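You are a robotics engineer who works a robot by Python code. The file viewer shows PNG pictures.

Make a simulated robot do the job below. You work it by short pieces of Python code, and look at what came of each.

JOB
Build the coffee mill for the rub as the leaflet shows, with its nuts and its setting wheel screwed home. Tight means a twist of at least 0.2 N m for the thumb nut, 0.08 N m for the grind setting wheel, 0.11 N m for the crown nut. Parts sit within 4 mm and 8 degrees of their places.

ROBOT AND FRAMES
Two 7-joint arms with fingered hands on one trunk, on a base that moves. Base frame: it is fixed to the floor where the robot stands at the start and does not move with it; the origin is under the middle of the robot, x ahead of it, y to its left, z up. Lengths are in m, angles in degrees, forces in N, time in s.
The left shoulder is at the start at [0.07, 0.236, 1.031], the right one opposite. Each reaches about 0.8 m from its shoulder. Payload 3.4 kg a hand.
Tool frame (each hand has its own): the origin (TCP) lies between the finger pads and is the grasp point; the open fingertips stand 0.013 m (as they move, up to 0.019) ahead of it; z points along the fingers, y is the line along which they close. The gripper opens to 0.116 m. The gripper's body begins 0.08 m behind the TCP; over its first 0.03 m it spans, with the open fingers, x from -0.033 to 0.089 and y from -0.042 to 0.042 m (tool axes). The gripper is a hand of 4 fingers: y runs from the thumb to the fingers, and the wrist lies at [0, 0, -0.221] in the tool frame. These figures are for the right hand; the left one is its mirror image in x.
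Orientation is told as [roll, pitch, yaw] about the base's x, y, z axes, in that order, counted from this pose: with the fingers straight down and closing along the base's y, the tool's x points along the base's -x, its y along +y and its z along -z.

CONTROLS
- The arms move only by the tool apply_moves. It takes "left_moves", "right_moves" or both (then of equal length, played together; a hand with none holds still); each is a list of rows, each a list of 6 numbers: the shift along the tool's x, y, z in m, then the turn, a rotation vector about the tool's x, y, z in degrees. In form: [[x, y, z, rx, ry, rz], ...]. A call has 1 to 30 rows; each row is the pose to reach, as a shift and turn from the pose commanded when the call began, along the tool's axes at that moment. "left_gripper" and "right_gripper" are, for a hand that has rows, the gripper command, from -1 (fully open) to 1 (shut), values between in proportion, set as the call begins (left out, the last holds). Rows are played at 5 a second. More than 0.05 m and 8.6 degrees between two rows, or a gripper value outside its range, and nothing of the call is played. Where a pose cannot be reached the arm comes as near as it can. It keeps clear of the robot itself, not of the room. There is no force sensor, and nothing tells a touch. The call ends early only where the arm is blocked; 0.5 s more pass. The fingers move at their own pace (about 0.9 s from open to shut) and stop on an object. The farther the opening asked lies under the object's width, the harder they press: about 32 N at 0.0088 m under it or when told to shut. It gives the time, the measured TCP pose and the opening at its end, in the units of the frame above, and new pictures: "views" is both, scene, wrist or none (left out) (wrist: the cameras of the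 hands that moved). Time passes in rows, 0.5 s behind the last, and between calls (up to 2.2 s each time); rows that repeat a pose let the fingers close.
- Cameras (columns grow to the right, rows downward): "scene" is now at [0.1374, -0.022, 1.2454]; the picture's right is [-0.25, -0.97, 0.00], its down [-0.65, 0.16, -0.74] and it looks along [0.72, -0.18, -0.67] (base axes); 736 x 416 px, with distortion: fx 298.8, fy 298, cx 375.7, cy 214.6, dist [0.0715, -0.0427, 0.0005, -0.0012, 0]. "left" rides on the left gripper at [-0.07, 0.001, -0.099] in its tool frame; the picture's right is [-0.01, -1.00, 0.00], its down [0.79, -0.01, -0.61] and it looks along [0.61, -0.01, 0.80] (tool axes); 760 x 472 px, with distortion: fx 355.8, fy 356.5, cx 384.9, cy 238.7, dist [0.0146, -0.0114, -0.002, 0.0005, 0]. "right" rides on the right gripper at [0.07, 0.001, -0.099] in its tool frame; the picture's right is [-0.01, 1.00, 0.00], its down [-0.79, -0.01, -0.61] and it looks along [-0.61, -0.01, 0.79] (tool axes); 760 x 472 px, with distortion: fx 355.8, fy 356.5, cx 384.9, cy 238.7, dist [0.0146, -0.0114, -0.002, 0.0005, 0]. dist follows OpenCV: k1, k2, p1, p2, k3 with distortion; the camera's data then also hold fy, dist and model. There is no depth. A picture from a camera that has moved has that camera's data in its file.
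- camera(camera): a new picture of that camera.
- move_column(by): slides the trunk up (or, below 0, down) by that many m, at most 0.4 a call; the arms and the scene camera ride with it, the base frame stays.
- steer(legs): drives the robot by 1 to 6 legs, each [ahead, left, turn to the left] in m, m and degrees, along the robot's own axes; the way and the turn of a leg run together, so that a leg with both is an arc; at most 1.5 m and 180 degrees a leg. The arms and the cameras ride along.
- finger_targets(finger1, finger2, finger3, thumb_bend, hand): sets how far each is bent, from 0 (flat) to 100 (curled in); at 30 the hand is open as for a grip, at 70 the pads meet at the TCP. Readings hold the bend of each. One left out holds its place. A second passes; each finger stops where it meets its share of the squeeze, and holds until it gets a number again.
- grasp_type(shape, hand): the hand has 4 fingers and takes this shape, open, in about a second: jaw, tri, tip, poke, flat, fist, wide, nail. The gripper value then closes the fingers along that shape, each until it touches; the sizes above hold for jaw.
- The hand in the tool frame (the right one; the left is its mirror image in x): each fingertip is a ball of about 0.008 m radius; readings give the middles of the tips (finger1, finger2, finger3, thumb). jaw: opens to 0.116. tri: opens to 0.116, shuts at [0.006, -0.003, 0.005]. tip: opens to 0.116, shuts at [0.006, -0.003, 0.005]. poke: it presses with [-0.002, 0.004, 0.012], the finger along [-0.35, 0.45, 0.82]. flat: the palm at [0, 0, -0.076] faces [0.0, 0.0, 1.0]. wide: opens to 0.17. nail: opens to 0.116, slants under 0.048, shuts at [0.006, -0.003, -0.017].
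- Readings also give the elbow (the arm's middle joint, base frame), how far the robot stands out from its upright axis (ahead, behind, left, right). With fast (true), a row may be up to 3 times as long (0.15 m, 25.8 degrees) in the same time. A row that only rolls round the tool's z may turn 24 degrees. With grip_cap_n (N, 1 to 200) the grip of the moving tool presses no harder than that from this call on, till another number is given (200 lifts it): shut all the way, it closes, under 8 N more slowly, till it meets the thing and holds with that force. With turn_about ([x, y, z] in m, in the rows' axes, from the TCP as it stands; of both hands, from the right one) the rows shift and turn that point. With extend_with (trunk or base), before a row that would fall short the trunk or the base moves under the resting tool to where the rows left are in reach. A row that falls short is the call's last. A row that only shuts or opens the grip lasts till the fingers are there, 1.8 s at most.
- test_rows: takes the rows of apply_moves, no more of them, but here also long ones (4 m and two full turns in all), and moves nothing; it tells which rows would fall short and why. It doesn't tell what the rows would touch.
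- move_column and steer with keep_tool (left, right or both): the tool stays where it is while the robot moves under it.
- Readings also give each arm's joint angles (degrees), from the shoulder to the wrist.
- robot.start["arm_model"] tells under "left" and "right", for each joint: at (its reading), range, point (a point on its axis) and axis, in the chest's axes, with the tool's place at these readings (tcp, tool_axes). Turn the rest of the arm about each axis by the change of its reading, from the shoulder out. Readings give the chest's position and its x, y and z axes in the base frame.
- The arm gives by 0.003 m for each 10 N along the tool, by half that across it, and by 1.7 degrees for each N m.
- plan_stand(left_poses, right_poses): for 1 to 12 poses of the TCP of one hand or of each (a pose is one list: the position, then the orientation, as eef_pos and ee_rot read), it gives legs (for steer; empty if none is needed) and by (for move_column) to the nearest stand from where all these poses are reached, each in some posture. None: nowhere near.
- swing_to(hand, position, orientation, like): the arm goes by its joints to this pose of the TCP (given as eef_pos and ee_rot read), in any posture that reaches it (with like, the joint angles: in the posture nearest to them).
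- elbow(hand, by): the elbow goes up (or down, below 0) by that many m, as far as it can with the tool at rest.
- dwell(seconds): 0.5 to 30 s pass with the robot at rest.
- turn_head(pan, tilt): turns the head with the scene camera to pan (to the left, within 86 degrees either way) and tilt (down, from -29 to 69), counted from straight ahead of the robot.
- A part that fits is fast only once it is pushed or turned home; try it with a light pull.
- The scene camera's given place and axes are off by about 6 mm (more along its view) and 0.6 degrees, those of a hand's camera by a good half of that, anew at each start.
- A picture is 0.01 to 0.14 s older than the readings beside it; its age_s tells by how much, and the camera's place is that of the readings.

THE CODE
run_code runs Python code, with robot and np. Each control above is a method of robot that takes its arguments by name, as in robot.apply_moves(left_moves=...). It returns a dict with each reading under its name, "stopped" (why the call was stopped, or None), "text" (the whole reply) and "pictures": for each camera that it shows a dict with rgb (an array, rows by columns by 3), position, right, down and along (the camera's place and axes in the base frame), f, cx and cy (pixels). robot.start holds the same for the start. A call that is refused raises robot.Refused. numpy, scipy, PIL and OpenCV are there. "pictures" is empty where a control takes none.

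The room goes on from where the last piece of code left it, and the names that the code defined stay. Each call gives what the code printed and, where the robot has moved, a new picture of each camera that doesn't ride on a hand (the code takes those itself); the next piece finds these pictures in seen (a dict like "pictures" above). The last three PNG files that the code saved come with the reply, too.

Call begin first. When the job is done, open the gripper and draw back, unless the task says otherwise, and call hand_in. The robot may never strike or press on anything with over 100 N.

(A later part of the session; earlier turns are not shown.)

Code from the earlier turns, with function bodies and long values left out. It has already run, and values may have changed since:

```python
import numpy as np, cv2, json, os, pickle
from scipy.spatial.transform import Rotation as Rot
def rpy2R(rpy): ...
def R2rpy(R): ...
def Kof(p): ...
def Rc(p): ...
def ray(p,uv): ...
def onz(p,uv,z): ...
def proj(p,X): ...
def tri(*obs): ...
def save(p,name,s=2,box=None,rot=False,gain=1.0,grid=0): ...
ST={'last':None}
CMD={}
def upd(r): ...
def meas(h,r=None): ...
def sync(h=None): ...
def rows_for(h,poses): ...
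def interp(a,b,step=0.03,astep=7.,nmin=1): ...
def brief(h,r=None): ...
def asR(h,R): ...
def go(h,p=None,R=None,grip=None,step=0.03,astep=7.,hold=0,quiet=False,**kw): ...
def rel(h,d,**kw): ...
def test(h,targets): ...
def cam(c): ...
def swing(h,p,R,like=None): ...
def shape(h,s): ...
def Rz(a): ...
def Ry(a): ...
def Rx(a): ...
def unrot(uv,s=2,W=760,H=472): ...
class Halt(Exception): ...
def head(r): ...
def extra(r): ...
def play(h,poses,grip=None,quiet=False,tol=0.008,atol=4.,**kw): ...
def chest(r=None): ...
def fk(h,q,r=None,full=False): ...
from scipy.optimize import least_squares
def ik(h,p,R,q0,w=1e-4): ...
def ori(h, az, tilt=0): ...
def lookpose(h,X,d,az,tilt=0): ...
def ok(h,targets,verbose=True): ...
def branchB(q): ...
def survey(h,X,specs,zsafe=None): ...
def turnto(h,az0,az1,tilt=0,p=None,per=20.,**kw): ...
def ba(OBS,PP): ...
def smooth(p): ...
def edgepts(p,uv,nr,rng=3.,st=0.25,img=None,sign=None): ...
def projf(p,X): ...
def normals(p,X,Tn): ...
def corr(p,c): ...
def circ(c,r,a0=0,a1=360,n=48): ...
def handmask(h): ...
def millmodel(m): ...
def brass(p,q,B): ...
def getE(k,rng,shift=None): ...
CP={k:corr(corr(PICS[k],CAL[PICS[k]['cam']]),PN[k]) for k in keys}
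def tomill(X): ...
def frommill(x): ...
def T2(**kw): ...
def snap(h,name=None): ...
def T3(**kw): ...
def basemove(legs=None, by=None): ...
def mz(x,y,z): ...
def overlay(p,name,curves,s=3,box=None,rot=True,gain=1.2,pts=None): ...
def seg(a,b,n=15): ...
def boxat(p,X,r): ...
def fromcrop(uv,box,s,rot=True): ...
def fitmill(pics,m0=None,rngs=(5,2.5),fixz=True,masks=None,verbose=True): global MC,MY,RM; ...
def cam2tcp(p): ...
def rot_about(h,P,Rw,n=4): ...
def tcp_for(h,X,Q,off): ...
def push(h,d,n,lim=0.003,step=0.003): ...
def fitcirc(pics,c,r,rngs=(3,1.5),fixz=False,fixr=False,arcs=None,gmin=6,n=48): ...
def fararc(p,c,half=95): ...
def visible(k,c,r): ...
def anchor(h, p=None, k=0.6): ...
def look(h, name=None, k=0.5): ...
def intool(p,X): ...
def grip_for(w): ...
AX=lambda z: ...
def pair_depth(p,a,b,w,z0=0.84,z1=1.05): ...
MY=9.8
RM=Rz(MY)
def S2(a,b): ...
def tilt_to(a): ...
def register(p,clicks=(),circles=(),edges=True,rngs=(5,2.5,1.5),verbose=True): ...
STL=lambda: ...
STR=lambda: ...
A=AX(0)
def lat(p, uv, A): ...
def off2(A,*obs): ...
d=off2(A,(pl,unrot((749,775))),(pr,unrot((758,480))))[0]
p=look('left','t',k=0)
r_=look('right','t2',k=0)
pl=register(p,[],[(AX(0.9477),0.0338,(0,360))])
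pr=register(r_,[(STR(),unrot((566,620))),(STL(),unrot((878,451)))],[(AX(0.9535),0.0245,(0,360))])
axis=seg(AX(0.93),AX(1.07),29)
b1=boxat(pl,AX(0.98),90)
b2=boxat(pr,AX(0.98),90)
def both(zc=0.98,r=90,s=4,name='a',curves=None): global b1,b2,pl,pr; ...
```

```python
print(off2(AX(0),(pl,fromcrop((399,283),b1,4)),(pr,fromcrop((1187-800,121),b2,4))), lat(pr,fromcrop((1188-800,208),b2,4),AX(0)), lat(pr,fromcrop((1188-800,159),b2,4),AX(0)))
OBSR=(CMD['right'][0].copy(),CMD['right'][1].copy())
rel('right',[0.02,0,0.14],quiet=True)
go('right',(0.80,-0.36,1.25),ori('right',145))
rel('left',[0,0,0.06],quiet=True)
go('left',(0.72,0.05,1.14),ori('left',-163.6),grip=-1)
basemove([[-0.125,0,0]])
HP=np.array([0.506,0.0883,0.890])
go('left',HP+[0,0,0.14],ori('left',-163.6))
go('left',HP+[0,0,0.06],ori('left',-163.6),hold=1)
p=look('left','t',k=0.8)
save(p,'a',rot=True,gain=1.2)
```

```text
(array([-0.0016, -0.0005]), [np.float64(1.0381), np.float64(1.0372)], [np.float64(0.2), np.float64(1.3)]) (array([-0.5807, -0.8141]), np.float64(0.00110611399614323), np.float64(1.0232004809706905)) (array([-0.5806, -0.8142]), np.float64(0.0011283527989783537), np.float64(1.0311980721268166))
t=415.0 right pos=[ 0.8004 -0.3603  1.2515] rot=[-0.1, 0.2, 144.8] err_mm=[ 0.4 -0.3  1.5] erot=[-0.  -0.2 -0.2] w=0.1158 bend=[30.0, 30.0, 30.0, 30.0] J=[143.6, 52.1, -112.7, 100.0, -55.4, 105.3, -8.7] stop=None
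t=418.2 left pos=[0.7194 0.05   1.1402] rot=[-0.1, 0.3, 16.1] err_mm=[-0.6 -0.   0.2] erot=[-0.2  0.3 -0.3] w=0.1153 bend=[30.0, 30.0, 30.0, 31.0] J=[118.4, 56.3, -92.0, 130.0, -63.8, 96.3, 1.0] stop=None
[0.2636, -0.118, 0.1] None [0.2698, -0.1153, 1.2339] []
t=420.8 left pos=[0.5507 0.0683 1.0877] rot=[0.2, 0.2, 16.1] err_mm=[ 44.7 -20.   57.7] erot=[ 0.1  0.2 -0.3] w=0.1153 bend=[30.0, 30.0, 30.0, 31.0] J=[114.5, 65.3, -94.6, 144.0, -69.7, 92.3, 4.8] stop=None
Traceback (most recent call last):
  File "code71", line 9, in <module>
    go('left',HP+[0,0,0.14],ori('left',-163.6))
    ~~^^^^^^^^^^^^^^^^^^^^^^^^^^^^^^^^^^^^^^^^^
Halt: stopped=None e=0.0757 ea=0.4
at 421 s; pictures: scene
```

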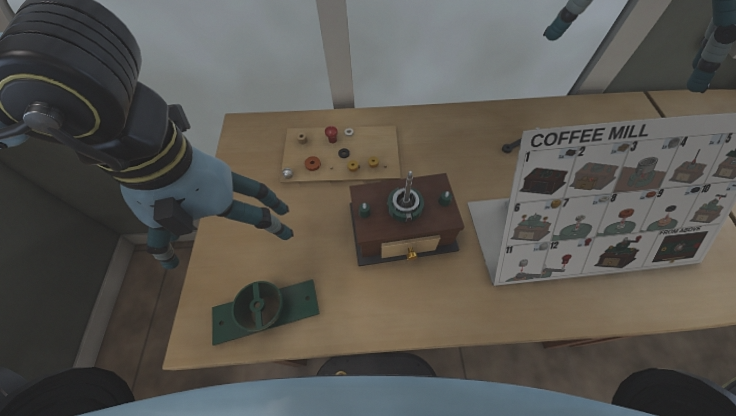

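```python
basemove([[-0.08,0,0]])
go('left',(0.52,0.08,1.06),ori('left',-163.6),quiet=True)
print(ok('left',[(HP+[0,0,0.14],ori('left',-163.6)),(HP+[0,0,0.0],ori('left',-163.6))]))
go('left',HP+[0,0,0.12],ori('left',-163.6)); anchor('left')
go('left',HP+[0,0,0.06],ori('left',-163.6),hold=1)
p=look('left','t',k=0.6)
save(p,'a',rot=True,gain=1.3)
```

```text
[0.1882, -0.1136, 0.0] None [0.1883, -0.1144, 1.2326] []
True
t=424.8 left pos=[0.5018 0.0891 1.0107] rot=[0.1, 0.0, 16.6] err_mm=[-4.2  0.8  0.7] erot=[0.1 0.  0.2] w=0.1153 bend=[30.0, 30.0, 30.0, 31.0] J=[102.7, 68.9, -103.0, 141.2, -88.1, 85.7, -1.6] stop=None
t=426.7 left pos=[0.5078 0.0872 0.9484] rot=[0.1, 0.1, 16.6] err_mm=[ 1.8 -1.1 -1.6] erot=[0.1 0.1 0.2] w=0.1153 bend=[30.0, 30.0, 30.0, 31.0] J=[96.7, 66.2, -110.9, 138.3, -99.4, 78.2, -0.7] stop=None
at 427 s; pictures: scene, a.png
```

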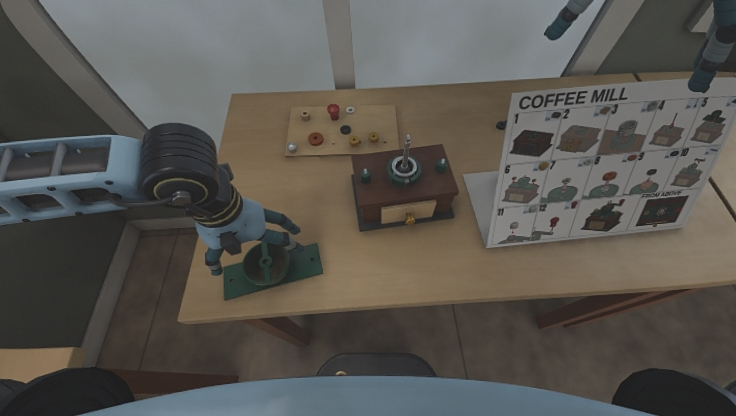

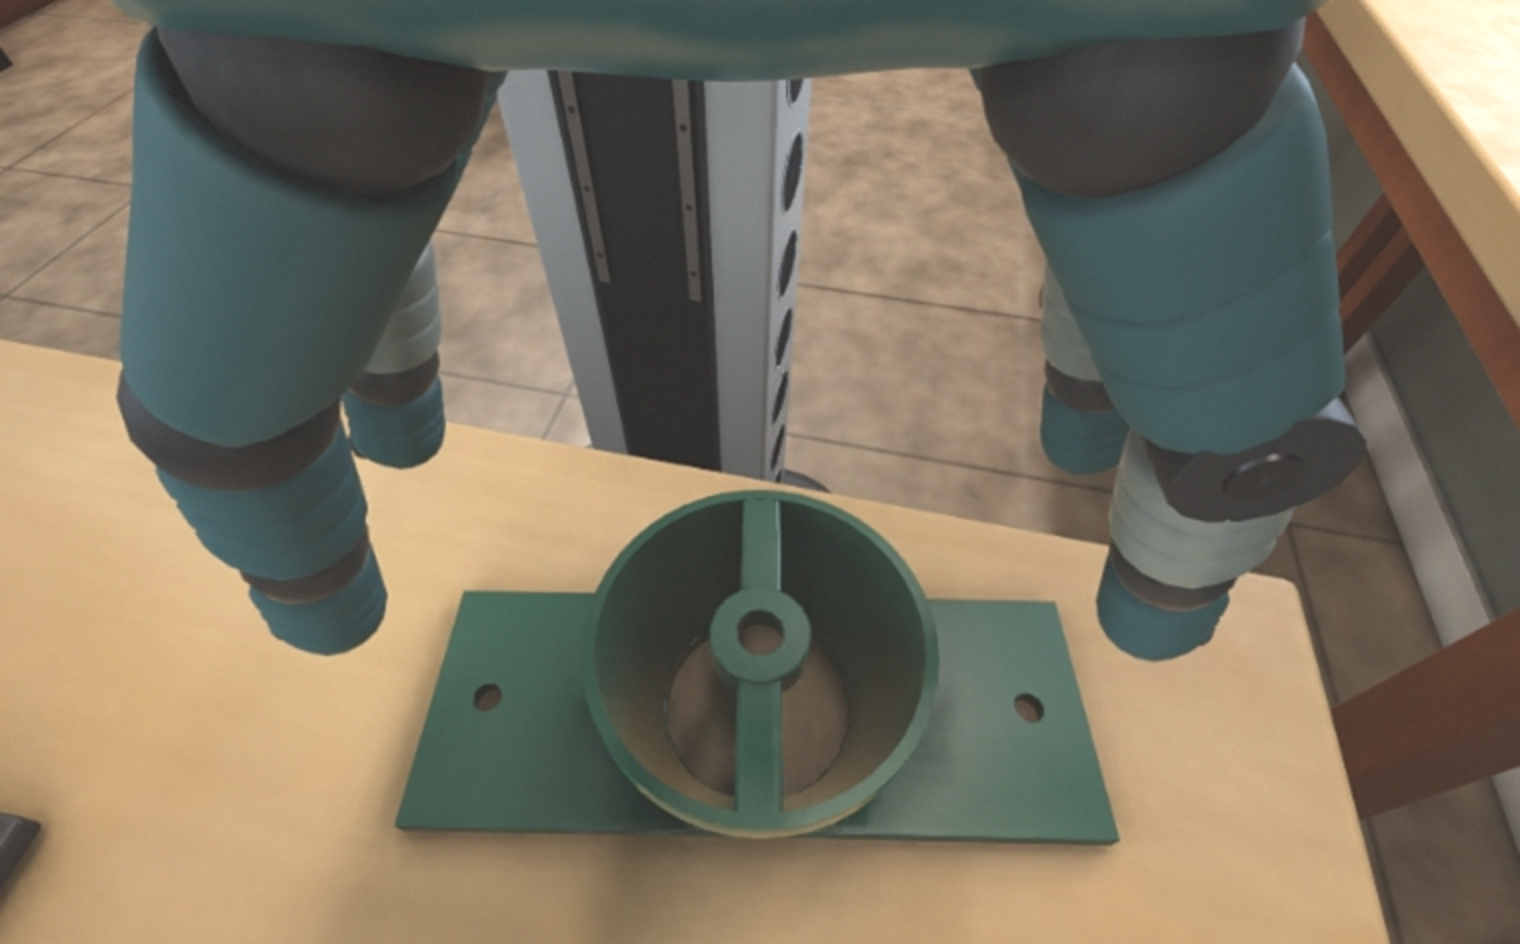

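```python
hR,hL=pair_depth(p,unrot((488,697)),unrot((1029,708)),0.156); d=hL-hR; hc=(hR+hL)/2; hy=np.degrees(np.arctan2(-d[0],d[1])); print(hR,hL,hc,hy)
for nme,uv in [('hub',(760,633))]:
    print(nme,lat(p,unrot(uv),hc))
for uv in [(464,591),(1056,602),(397,824),(1118,839)]: print((onz(p,unrot(uv),hc[2])-hc)@Rz(hy))
xr,e=fitcirc([p],[hc[0],hc[1],0.888],0.0405,rngs=(6,3,1.5),fixz=True); print(xr,e)
xh,e=fitcirc([p],[hc[0],hc[1],0.890],0.0115,rngs=(4,2,1.5),fixz=True); print(xh,e)
xi,e=fitcirc([p],[hc[0],hc[1],0.890],0.0055,rngs=(2,1.5),fixz=True); print(xi,e)
ks=[k for k in ['d0','d1','d2','m14'] ]
print(fitcirc([CP[k] for k in ks[1:]],[0.506,0.0883,0.888],0.0405,rngs=(4,2,1.5),arcs=[fararc(CP[k],HP,90) for k in ks[1:]]))
```

```text
[0.5269 0.0165 0.8444] [0.4826 0.1661 0.8444] [0.5048 0.0913 0.8444] 16.478769462828826
hub (array([ 0.2557, -0.9668]), np.float64(0.00017808891952930168), np.float64(0.8908495638317125))
[-0.0336 -0.0939  0.    ]
[-0.0338  0.0941  0.    ]
[ 0.0334 -0.0934  0.    ]
[0.0333 0.0935 0.    ]
[0.5037 0.0908 0.888  0.0427] 0.0926479715403659
[0.5041 0.0909 0.89   0.0119] 0.19435823552450252
[0.5041 0.091  0.89   0.0057] 0.18558702890375808
(array([0.5059, 0.088 , 0.8888, 0.0423]), np.float64(0.3355585370888045))
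at 427 s; pictures: none, as the robot has not moved
```

```python
Q=ori('left',hy-180)
G=np.r_[hc[:2]+[-0.0003,0],0.8835]
go('left',G+[0,0,0.02],Q,step=0.015,grip=grip_for(0.105),quiet=True)
go('left',G,Q,step=0.007,hold=1)
p0=look('left',k=0)
go('left',grip=1,hold=4,grip_cap_n=20); print(ST['last']['left_fingertips'])
p1=look('left',k=0)
rel('left',[0,0,0.015],step=0.005,quiet=True)
rel('left',[0,0,0.08],step=0.02,hold=2); print(ST['last']['left_fingertips'])
p2=look('left',k=0.5)
save(np.hstack([overlay(p0,None,[],s=1),overlay(p1,None,[],s=1)]),'a',s=1)
save(p2,'b',rot=True,gain=1.3)
```

```text
t=429.2 left pos=[0.5052 0.0921 0.8834] rot=[0.2, 0.1, 16.6] err_mm=[ 0.7  0.8 -0.1] erot=[0.2 0.2 0.1] w=0.1048 bend=[34.0, 34.0, 34.0, 34.0] J=[87.7, 63.9, -115.9, 133.9, -111.1, 71.0, 0.5] stop=None
t=432.3 left pos=[0.505  0.092  0.8822] rot=[0.1, 0.1, 16.7] err_mm=[ 0.5  0.7 -1.3] erot=[0.1 0.1 0.2] w=0.0662 bend=[47.0, 48.0, 47.0, 48.0] J=[87.5, 63.8, -116.0, 133.9, -111.2, 70.9, 0.5] stop=None
[[-0.0192, 0.0407, 0.0053], [0.0197, 0.0408, 0.0047], [0.0194, -0.041, 0.005], [-0.0191, -0.0422, 0.0037]]
t=435.6 left pos=[0.5047 0.0921 0.9779] rot=[0.1, 0.1, 16.6] err_mm=[ 0.2  0.8 -0.6] erot=[0.1 0.1 0.1] w=0.0659 bend=[47.0, 48.0, 47.0, 48.0] J=[101.5, 68.4, -108.2, 140.5, -93.2, 82.0, -1.7] stop=None
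[[-0.0192, 0.0407, 0.0053], [0.0197, 0.0408, 0.0047], [0.0194, -0.041, 0.005], [-0.0191, -0.0422, 0.0037]]
at 436 s; pictures: scene, a.png, b.png
```

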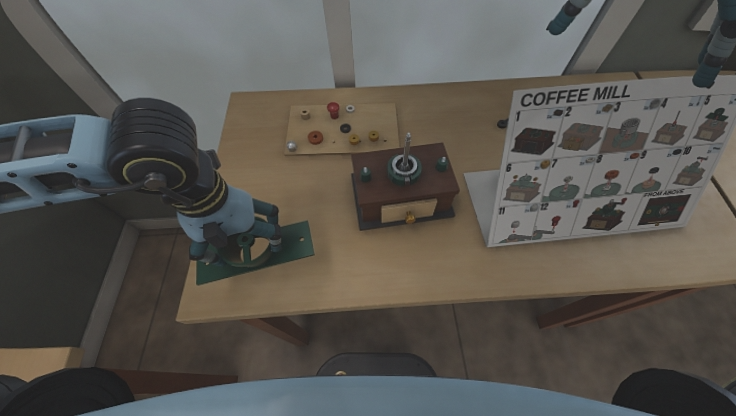

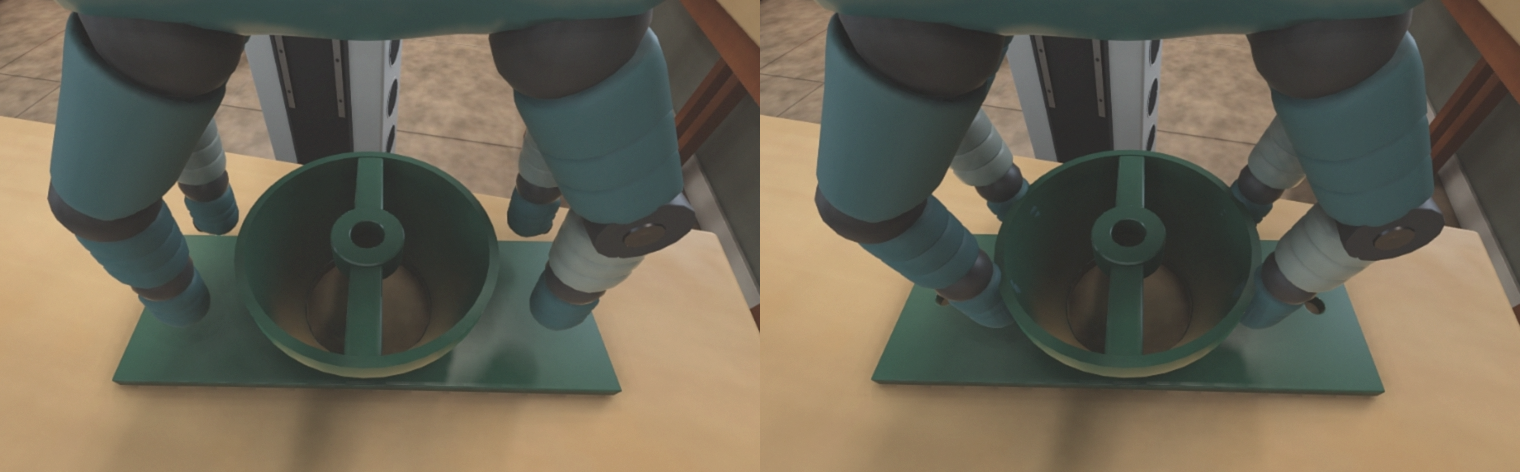

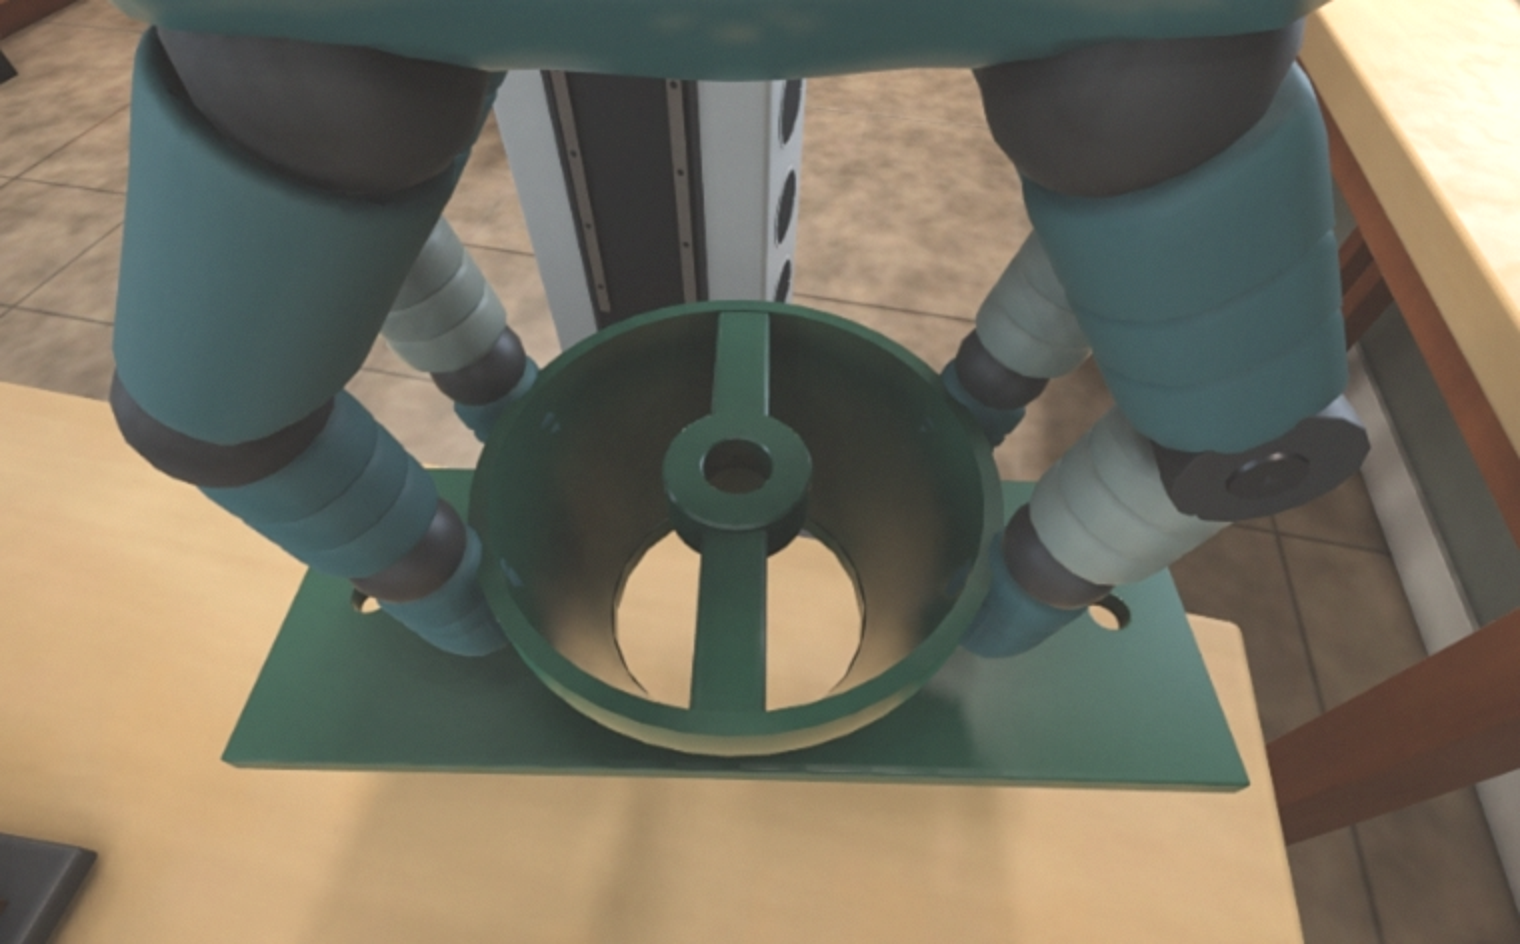

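```python
def hopmodel():
    Xs=[];Ts=[]
    for c,r,a,n_ in [([0,0,0.0446],0.0425,(90,270),24),([0,0,0.0465],0.0119,(0,360),16),([0,0,0.0465],0.0057,(0,360),12)]:
        X,T_=circ(c,r,*a,n=n_); Xs.append(X);Ts.append(T_)
    s=np.linspace(0.0,0.03,8)
    for sg in(1,-1):
        Xs.append(np.c_[s,sg*0.0937+0*s,0*s]);Ts.append(np.tile([1.,0,0],(8,1)))
    return np.vstack(Xs),np.vstack(Ts)
def fitpose(p,model,c0,R0_,clicks=(),rngs=(6,3,1.5),rotprior=3.):
    Xl,Tl=model; x=np.zeros(6)
    def pose(x): return c0+x[:3],Rot.from_rotvec(x[3:]).as_matrix()@R0_
    for rng in rngs:
        c,R=pose(x); uv,nr=normals(p,Xl@R.T+c,Tl@R.T); e,g,good=edgepts(p,uv,nr,rng); good&=g>3
        def f(x):
            c,R=pose(x); r=((projf(p,Xl@R.T+c)-e)*nr).sum(1)[good]
            for X,u_ in clicks: r=np.r_[r,np.tile(projf(p,np.array(X)@R.T+c)[0]-u_,2)]
            return np.r_[r,np.degrees(x[3:])/rotprior*0.5]
        s=least_squares(f,x,loss='cauchy',f_scale=0.7,x_scale=[1e-3]*3+[1e-2]*3); x=s.x
    return *pose(x),np.sqrt(np.median(s.fun**2))
c_,R_,e=fitpose(p,hopmodel(),hc,Rz(hy),[([0.0335,-0.0937,0],unrot((397,824))),([0.0335,0.0937,0],unrot((1118,839))),([0,0.078,0],unrot((1029,708)))])
print(c_,Rot.from_matrix(R_).as_euler('xyz',degrees=True),e)
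c_,R_,e=fitpose(p2,hopmodel(),p2['T']+[0,0,-0.038],Rz(hy),[([0.0335,-0.0937,0],unrot((222,758))),([0.0335,0.0937,0],unrot((1249,783))),([0,0.078,0],unrot((1109,612)))])
print(c_,Rot.from_matrix(R_).as_euler('xyz',degrees=True),e)
hop_t=intool(p2,c_); hop_R=p2['TQ'].T@R_; print(hop_t,intool(p2,c_+R_@[0,0,0.0465]))
go('left',(0.60,0.05,1.11),step=0.02)
basemove([[0.09,0,0]])
Qh=RM@hop_R.T; print(R2rpy(Qh))
go('left',AX(1.065)-Qh@hop_t,Qh,step=0.02); anchor('left')
print(ok('right',[(OBSR[0]+[0.02,0,0.14],OBSR[1]),(OBSR[0]+[0.02,-0.01,0],OBSR[1])]))
```

```text
[0.5047 0.0911 0.845 ] [ 0.0071  0.0918 16.4637] 0.12014368670084795
[0.5055 0.0912 0.9409] [ 0.0431  0.5998 15.8806] 0.25498027003422874
[-0.0006 -0.0002  0.0371] [-0.0011 -0.0002 -0.0094]
t=437.9 left pos=[0.5984 0.0503 1.1114] rot=[0.2, 0.1, 16.6] err_mm=[-1.6  0.3  1.4] erot=[0.2 0.2 0.1] w=0.0657 bend=[47.0, 48.0, 47.0, 48.0] J=[113.9, 49.3, -97.1, 113.8, -71.4, 93.9, -9.2] stop=None
[0.2749, -0.1158, 0.1] None [0.2808, -0.1138, 1.2257] []
[-0.0534 -0.5438 10.5349]
t=444.0 left pos=[ 0.6806 -0.1712  1.1041] rot=[-0.1, -0.9, 10.5] err_mm=[-0.7 -0.8  2. ] erot=[ 0.  -0.4 -0. ] w=0.0655 bend=[47.0, 48.0, 48.0, 48.0] J=[110.9, 7.3, -93.7, 90.3, -70.2, 88.8, 2.7] stop=None
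True
at 444 s; pictures: scene
```

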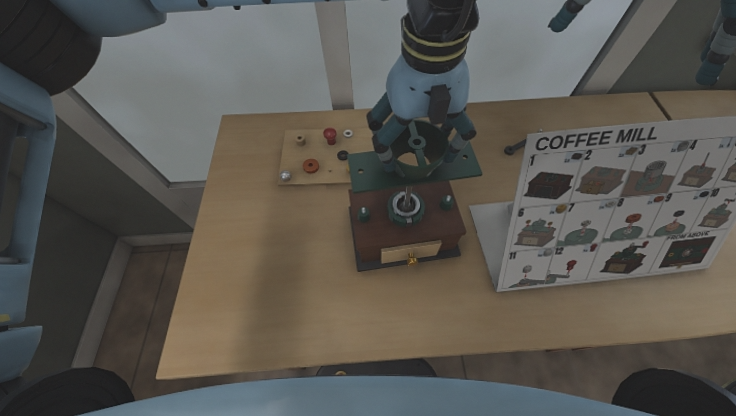

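```python
pp,Qr=lookpose('right',AX(0.99),0.285,150,-28); print(pp)
way=[(pp+[0,0,0.13],Qr),(pp,Qr)]
if ok('right',way):
    for a,b in way: go('right',a,b); print(ST['last']['right_elbow'])
rel('left',[0,0,-0.015],step=0.005,hold=1)
p=look('left','t'); r_=look('right','t2')
save(r_,'a',rot=True,gain=1.3); save(p,'b',rot=True,gain=1.3)
```

```text
[ 0.8121 -0.2475  1.0526]
t=447.4 right pos=[ 0.8132 -0.2488  1.1841] rot=[0.0, -27.8, 149.7] err_mm=[ 1.1 -1.3  1.5] erot=[-0.1 -0.2 -0.3] w=0.1158 bend=[30.0, 30.0, 30.0, 30.0] J=[117.5, 4.3, -141.6, 28.5, -14.9, 114.1, -41.3] stop=None
[0.6009, -0.3536, 1.3335]
t=449.1 right pos=[ 0.8134 -0.2521  1.0531] rot=[0.1, -28.0, 149.9] err_mm=[ 1.3 -4.6  0.5] erot=[-0.1  0.  -0.1] w=0.1158 bend=[30.0, 30.0, 30.0, 30.0] J=[106.0, 15.3, -124.4, 46.1, -35.6, 97.5, -37.0] stop=None
[0.6119, -0.4013, 1.2878]
t=450.5 left pos=[ 0.6794 -0.1696  1.0882] rot=[-0.2, -0.7, 10.5] err_mm=[-1.3  1.8 -0.2] erot=[-0.1 -0.2 -0. ] w=0.0654 bend=[47.0, 48.0, 48.0, 48.0] J=[109.5, 7.5, -94.9, 91.7, -71.6, 87.1, 3.5] stop=None
at 451 s; pictures: scene, a.png, b.png
```

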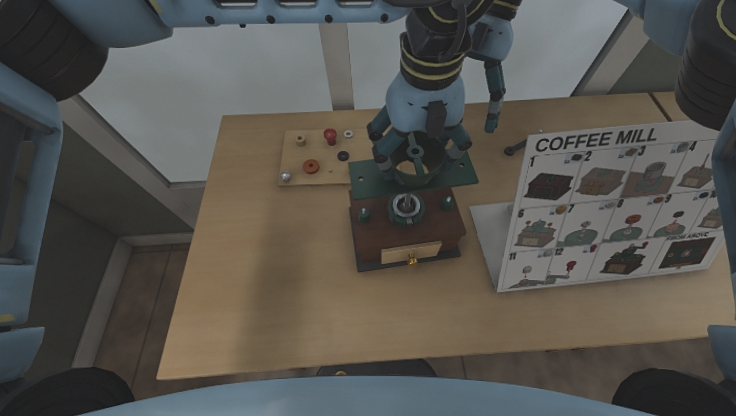

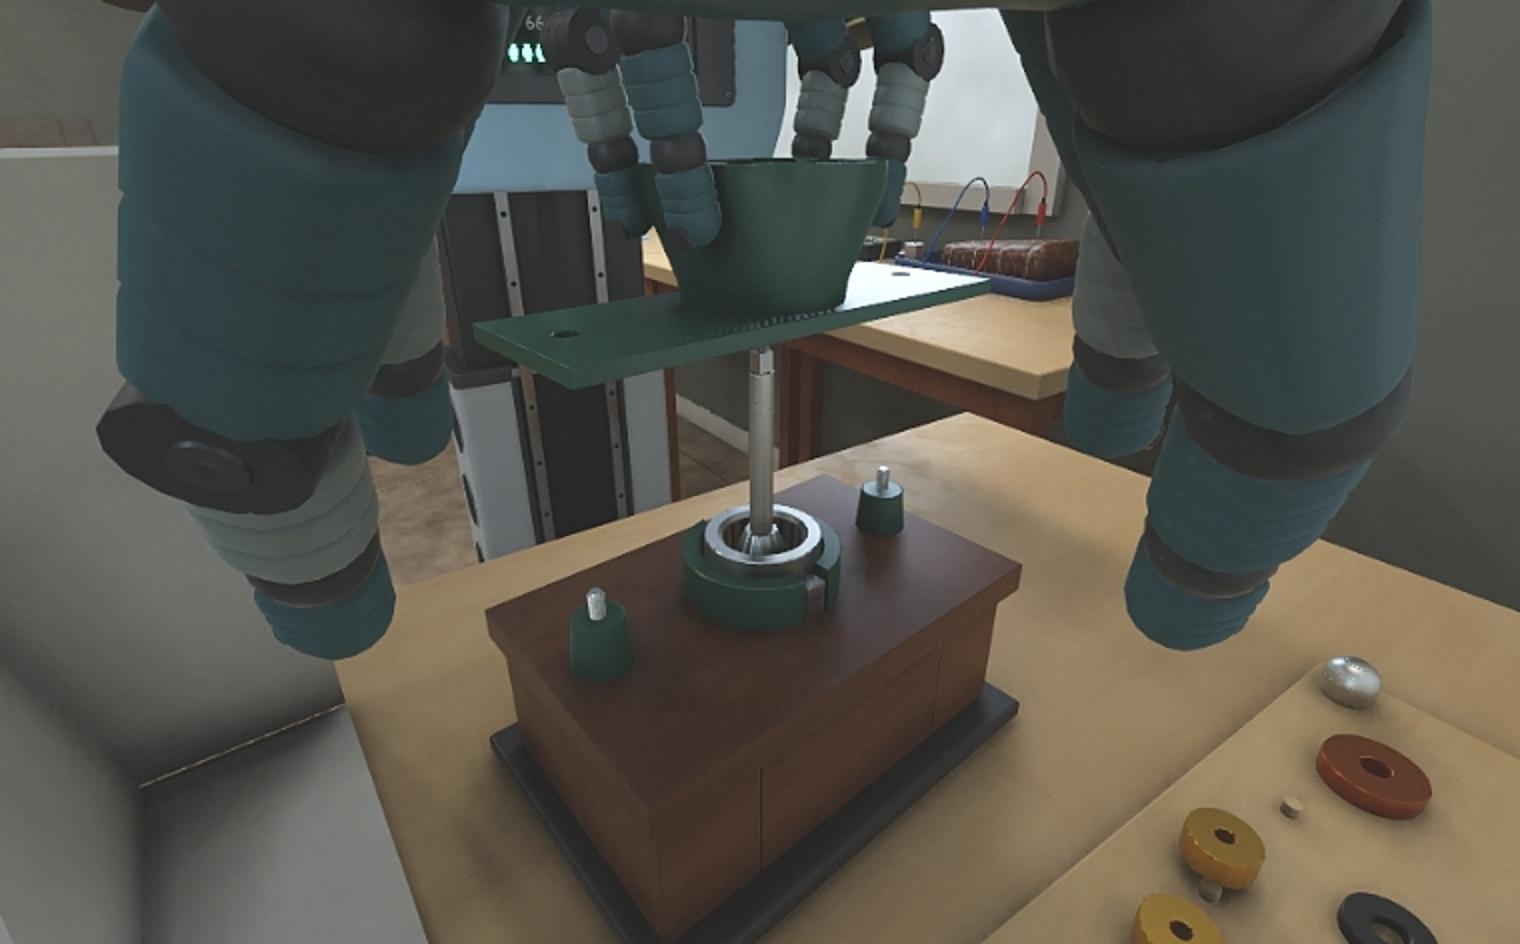

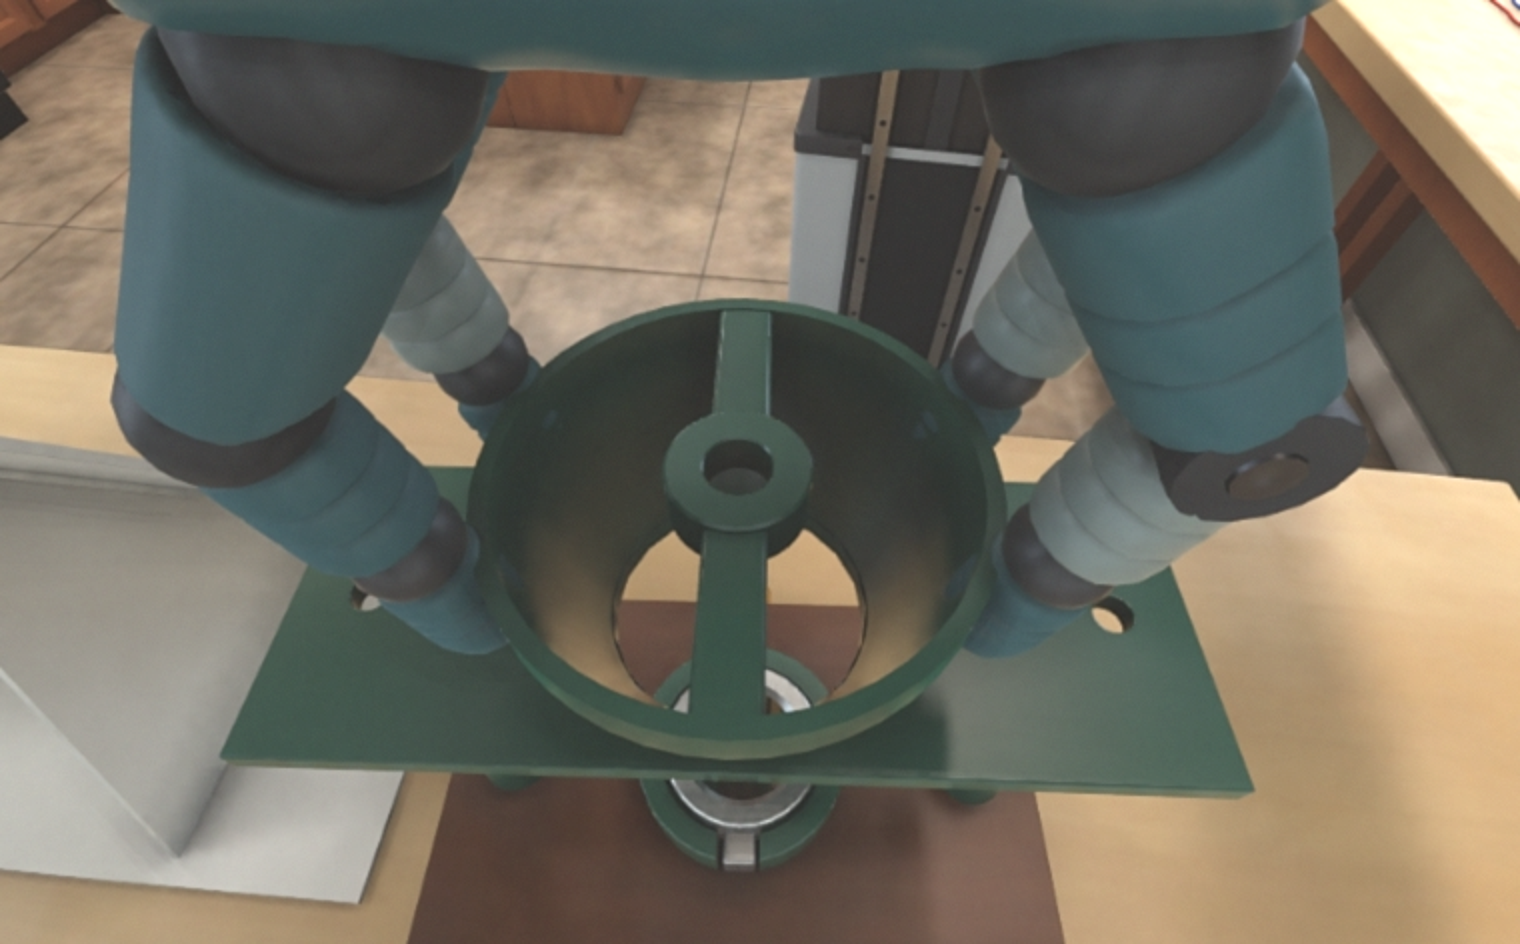

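```python
def fitpose2(p,model,c0,R0_,clicks=(),rngs=(6,3,1.5),rotprior=3.):
    Xl,Tl=model; x=np.zeros(6)
    def pose(x): return c0+x[:3],Rot.from_rotvec(x[3:]).as_matrix()@R0_
    for rng in rngs:
        c,R=pose(x); uv,nr=normals(p,Xl@R.T+c,Tl@R.T); e,g,good=edgepts(p,uv,nr,rng); good&=g>3
        def f(x):
            c,R=pose(x); r=((projf(p,Xl@R.T+c)-e)*nr).sum(1)[good]*0.6
            for q_,X,u_ in clicks: r=np.r_[r,np.tile(projf(q_,np.array(X)@R.T+c)[0]-u_,2)]
            return np.r_[r,np.degrees(x[3:])/rotprior*0.5]
        s=least_squares(f,x,loss='cauchy',f_scale=0.7,x_scale=[1e-3]*3+[1e-2]*3); x=s.x
    c,R=pose(x)
    print('click res',[ (projf(q_,np.array(X)@R.T+c)[0]-u_).round(1).tolist() for q_,X,u_ in clicks])
    return c,R,np.sqrt(np.median(s.fun**2))
pl=register(p,[],[(AX(0.9477),0.0338,(MY-50,MY+50)),(AX(0.9535),0.0245,(MY-50,MY+50))],rngs=(7,3,1.5))
pr=register(r_,[(STR(),unrot((596,593))),(STL(),unrot((883,469)))],[(AX(0.9535),0.0245,(0,360))],rngs=(7,3,1.5))
cl_=[(pl,[0.0335,-0.0937,0],unrot((221,756))),(pl,[0.0335,0.0937,0],unrot((1254,790))),(pl,[0,0.078,0],unrot((1112,615)))]
cr_=[(pr,[-0.0335,-0.0937,0],unrot((475,324))),(pr,[0.0335,-0.0937,0],unrot((573,377))),(pr,[0.0335,0.0937,0],unrot((989,281))),(pr,[0,-0.078,0],unrot((565,334))),(pr,[0,0.078,0],unrot((901,274)))]
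for cc in (cl_,cl_+cr_):
    c_,R_,e=fitpose2(pl,hopmodel(),pl['T']+pl['TQ']@hop_t,pl['TQ']@hop_R,cc)
    print((c_-AX(0)),Rot.from_matrix(RM.T@R_).as_euler('xyz',degrees=True),e)
print(lat(pr,unrot((762,372)),AX(0)),lat(pr,unrot((762,525)),AX(0)))
```

```text
reg left [-0.5 -0.3  0.1] 57 0.31
reg right [ 0.8 -2.1 -0.6] 44 0.19
click res [[-0.0, 3.4], [0.2, 0.0], [-0.9, 1.1]]
[-0.0009 -0.0003  1.052 ] [-0.0099  0.1158 -0.4925] 0.1795161448590079
click res [[0.1, 2.7], [0.1, 0.2], [-0.8, 1.1], [2.0, 3.0], [2.4, 5.9], [-0.6, 1.7], [0.3, 2.0], [0.4, 1.5]]
[-0.0009 -0.0003  1.0519] [-0.0162 -0.043  -0.4003] 0.32037596677009283
(array([-0.5216, -0.8532]), np.float64(0.00041923972373334286), np.float64(1.0231594652003049)) (array([-0.523 , -0.8523]), np.float64(6.953162543403206e-06), np.float64(0.956563718956509))
at 451 s; pictures: none, as the robot has not moved
```

```python
go('left',CMD['left'][0]+[0.0004,0.0002,-0.04],Rz(0.45)@CMD['left'][1],step=0.006,hold=1)
push('left',[0,0,-0.024],6,lim=0.003,step=0.002)
p=look('left','t',k=0); r_=look('right','t2',k=0)
b1=boxat(p,AX(1.02),110); b2=boxat(r_,AX(0.99),140)
save(np.hstack([overlay(p,None,[],s=3.5,box=b1,gain=1.4),overlay(r_,None,[],s=2.75,box=b2,gain=1.4)]),'a',s=1)
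```

```text
t=452.8 left pos=[ 0.6796 -0.1707  1.0472] rot=[0.0, -0.6, 11.1] err_mm=[-1.1 -0.3 -1.1] erot=[ 0.1 -0.   0.1] w=0.0656 bend=[47.0, 48.0, 48.0, 48.0] J=[106.0, 7.0, -98.2, 92.9, -75.2, 83.2, 5.0] stop=None
lag mm [1.2, 1.4, -0.2, 2.3, 1.0, 0.5]
t=459.1 left pos=[ 0.6786 -0.1704  1.0238] rot=[0.0, -0.6, 11.1] err_mm=[-2.1  0.  -0.5] erot=[ 0.1 -0.   0.1] w=0.0656 bend=[47.0, 48.0, 48.0, 48.0] J=[104.0, 6.8, -100.2, 93.6, -77.3, 80.9, 5.6] stop=None
at 459 s; pictures: scene, a.png
```

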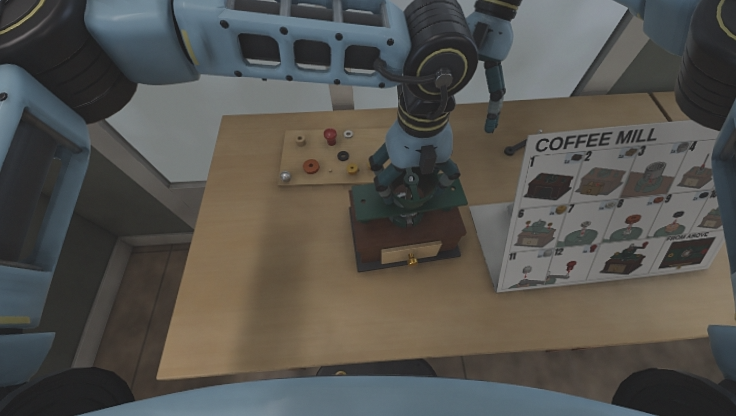

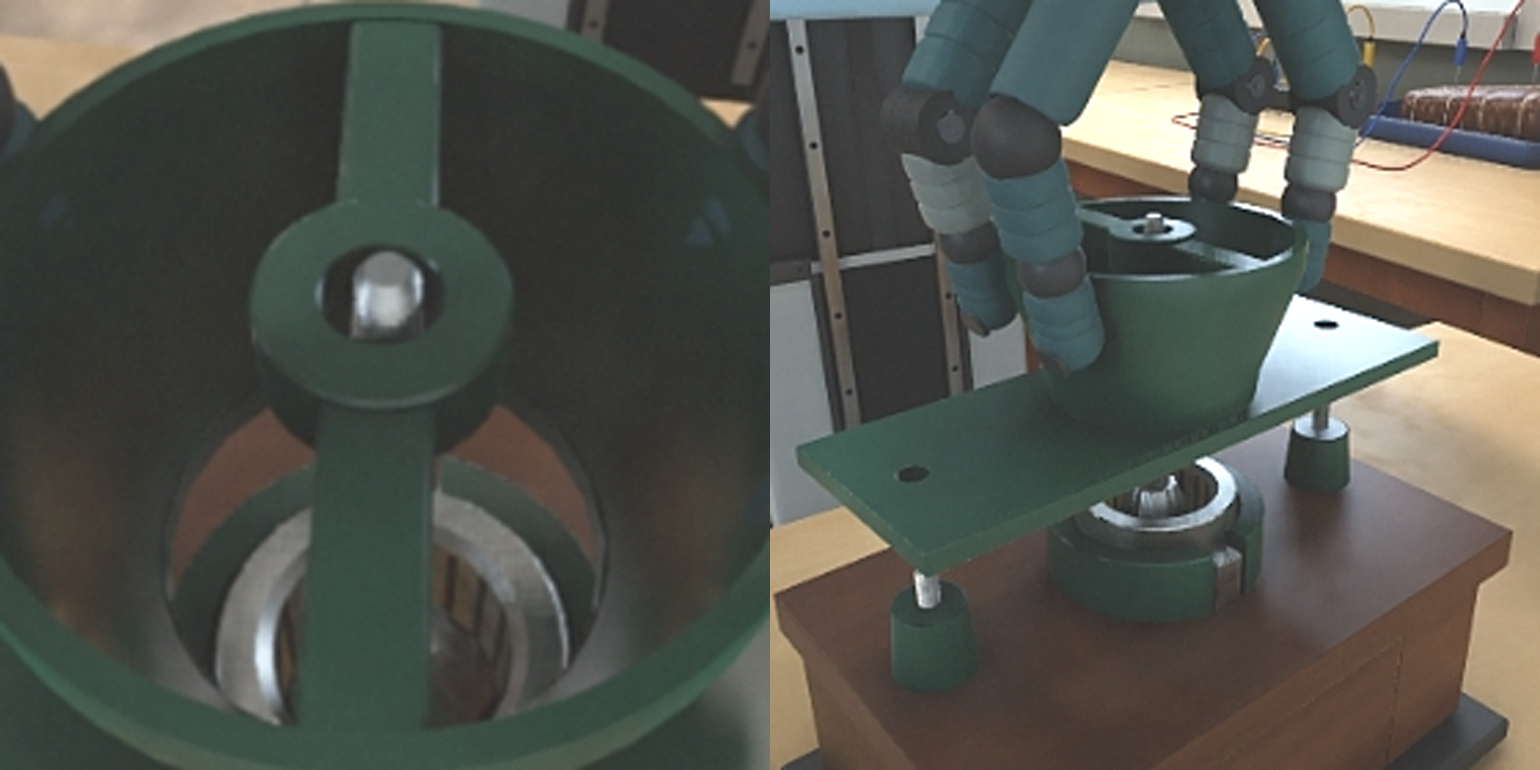

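```python
rel('left',[0.0006,0.0003,0],quiet=True)
push('left',[0,0,-0.021],5,lim=0.003,step=0.002)
p=look('left','t',k=0); r_=look('right','t2',k=0)
pr=register(r_,[],[(AX(0.9477),0.0338,(MY-70,MY+30))],rngs=(5,3,1.5))
save(r_,'a',rot=True,gain=1.4); save(p,'b',rot=True,gain=1.3)
```

```text
lag mm [0.8, 0.1, 0.8, 1.2, 0.3]
t=466.2 left pos=[ 0.6807 -0.1702  1.003 ] rot=[0.0, -0.6, 11.1] err_mm=[-0.6 -0.1 -0.3] erot=[ 0.1 -0.   0.1] w=0.0653 bend=[47.0, 49.0, 48.0, 48.0] J=[102.0, 6.5, -101.9, 93.4, -79.3, 79.0, 5.8] stop=None
reg right [ 0.8 -1.4 -1.8] 15 0.23
at 466 s; pictures: scene, a.png, b.png
```

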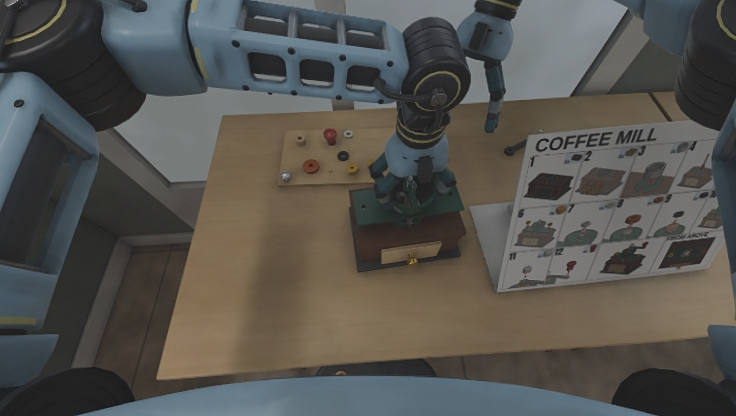

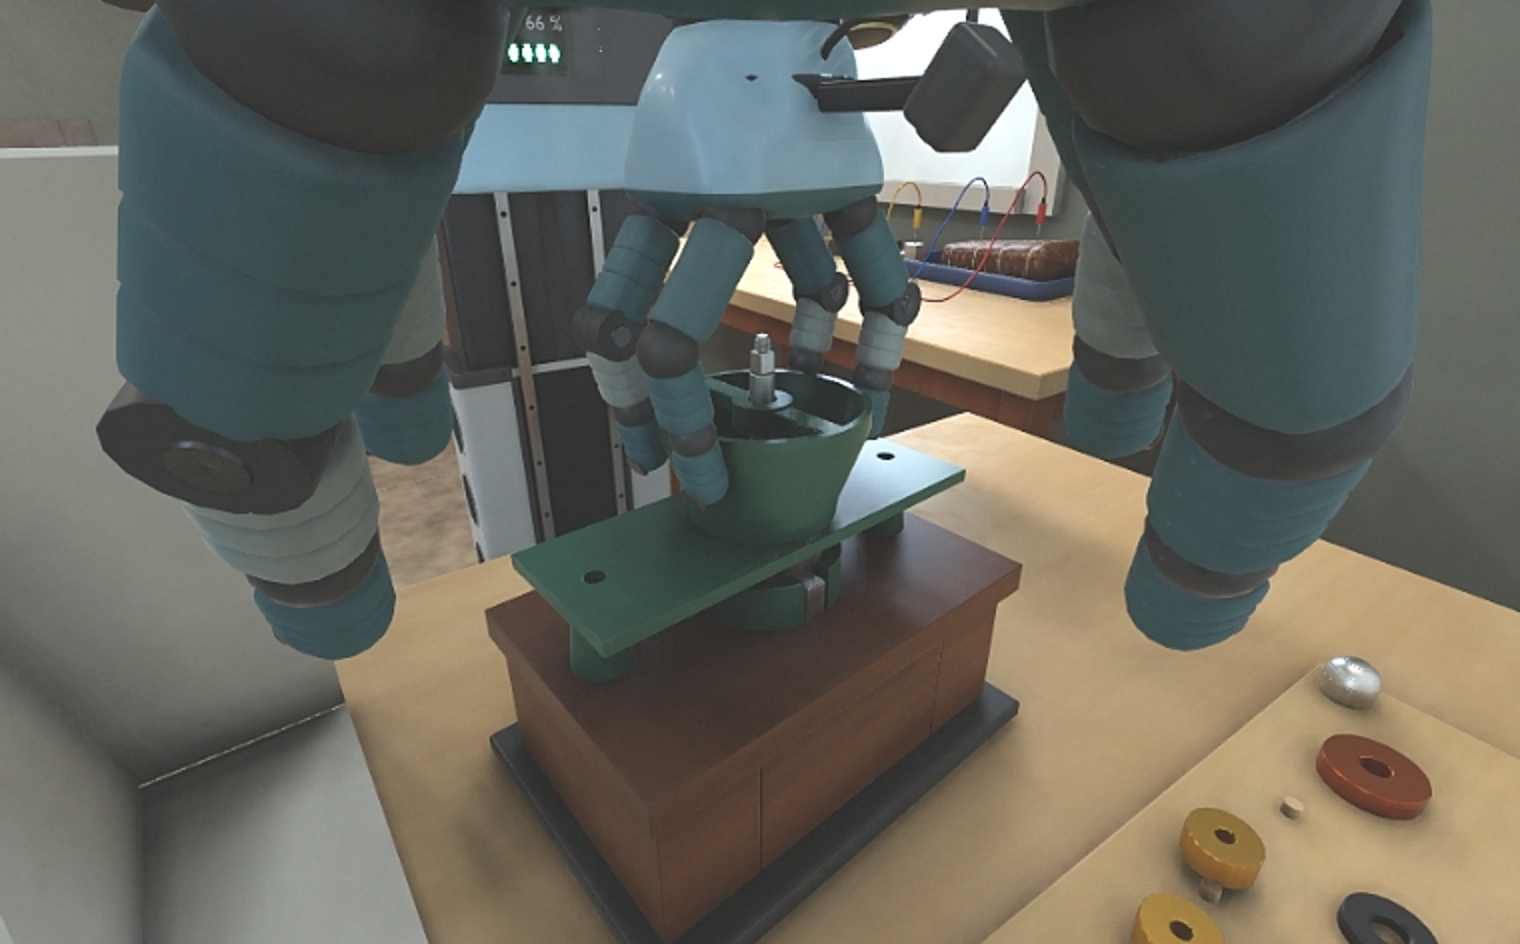

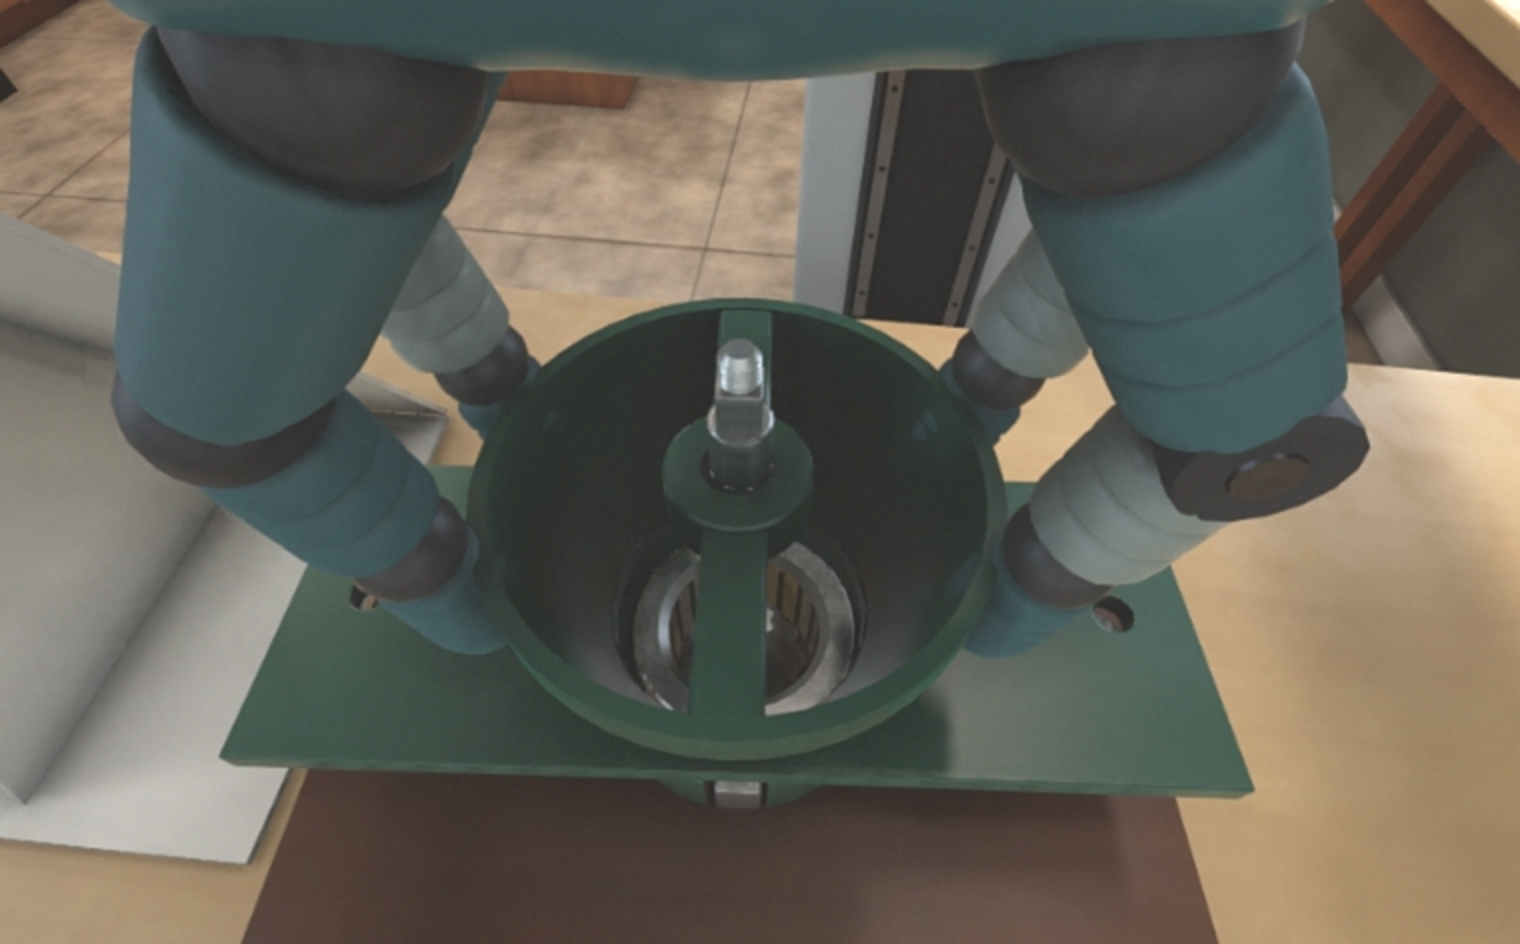

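```python
for h_,s_,A_ in [((594,577),(596,593),STR()),((885,456),(883,469),STL())]:
    a=lat(pr,unrot(h_),A_); b=lat(pr,unrot(s_),A_); print(a[0],(a[1]-b[1])*1000,a[2]-b[2])
push('left',[0,0,-0.018],9,lim=0.0028,step=0.002)
p=look('left','t',k=0); r_=look('right','t2',k=0)
b2=boxat(r_,AX(0.975),140)
overlay(r_,'a',[],s=4,box=b2,gain=1.4); overlay(p,'b',[],s=1.5,gain=1.3)
```

```text
[-0.2725 -0.9622] 0.0881927410949589 0.006723273146147513
[-0.6714 -0.7411] -0.4150008029063472 0.0068901110767333185
lag stop
lag mm [1.6, 0.9, -1.3, 0.4, 0.1, -0.2, -0.5, -2.2, -3.6]
t=474.7 left pos=[ 0.6812 -0.1704  0.9889] rot=[-0.2, -0.7, 11.0] err_mm=[-0.1 -0.3  3.6] erot=[-0.1 -0.2  0. ] w=0.0645 bend=[48.0, 49.0, 48.0, 48.0] J=[101.1, 6.3, -103.7, 93.2, -80.2, 76.9, 5.6] stop=None
at 475 s; pictures: scene, a.png, b.png
```

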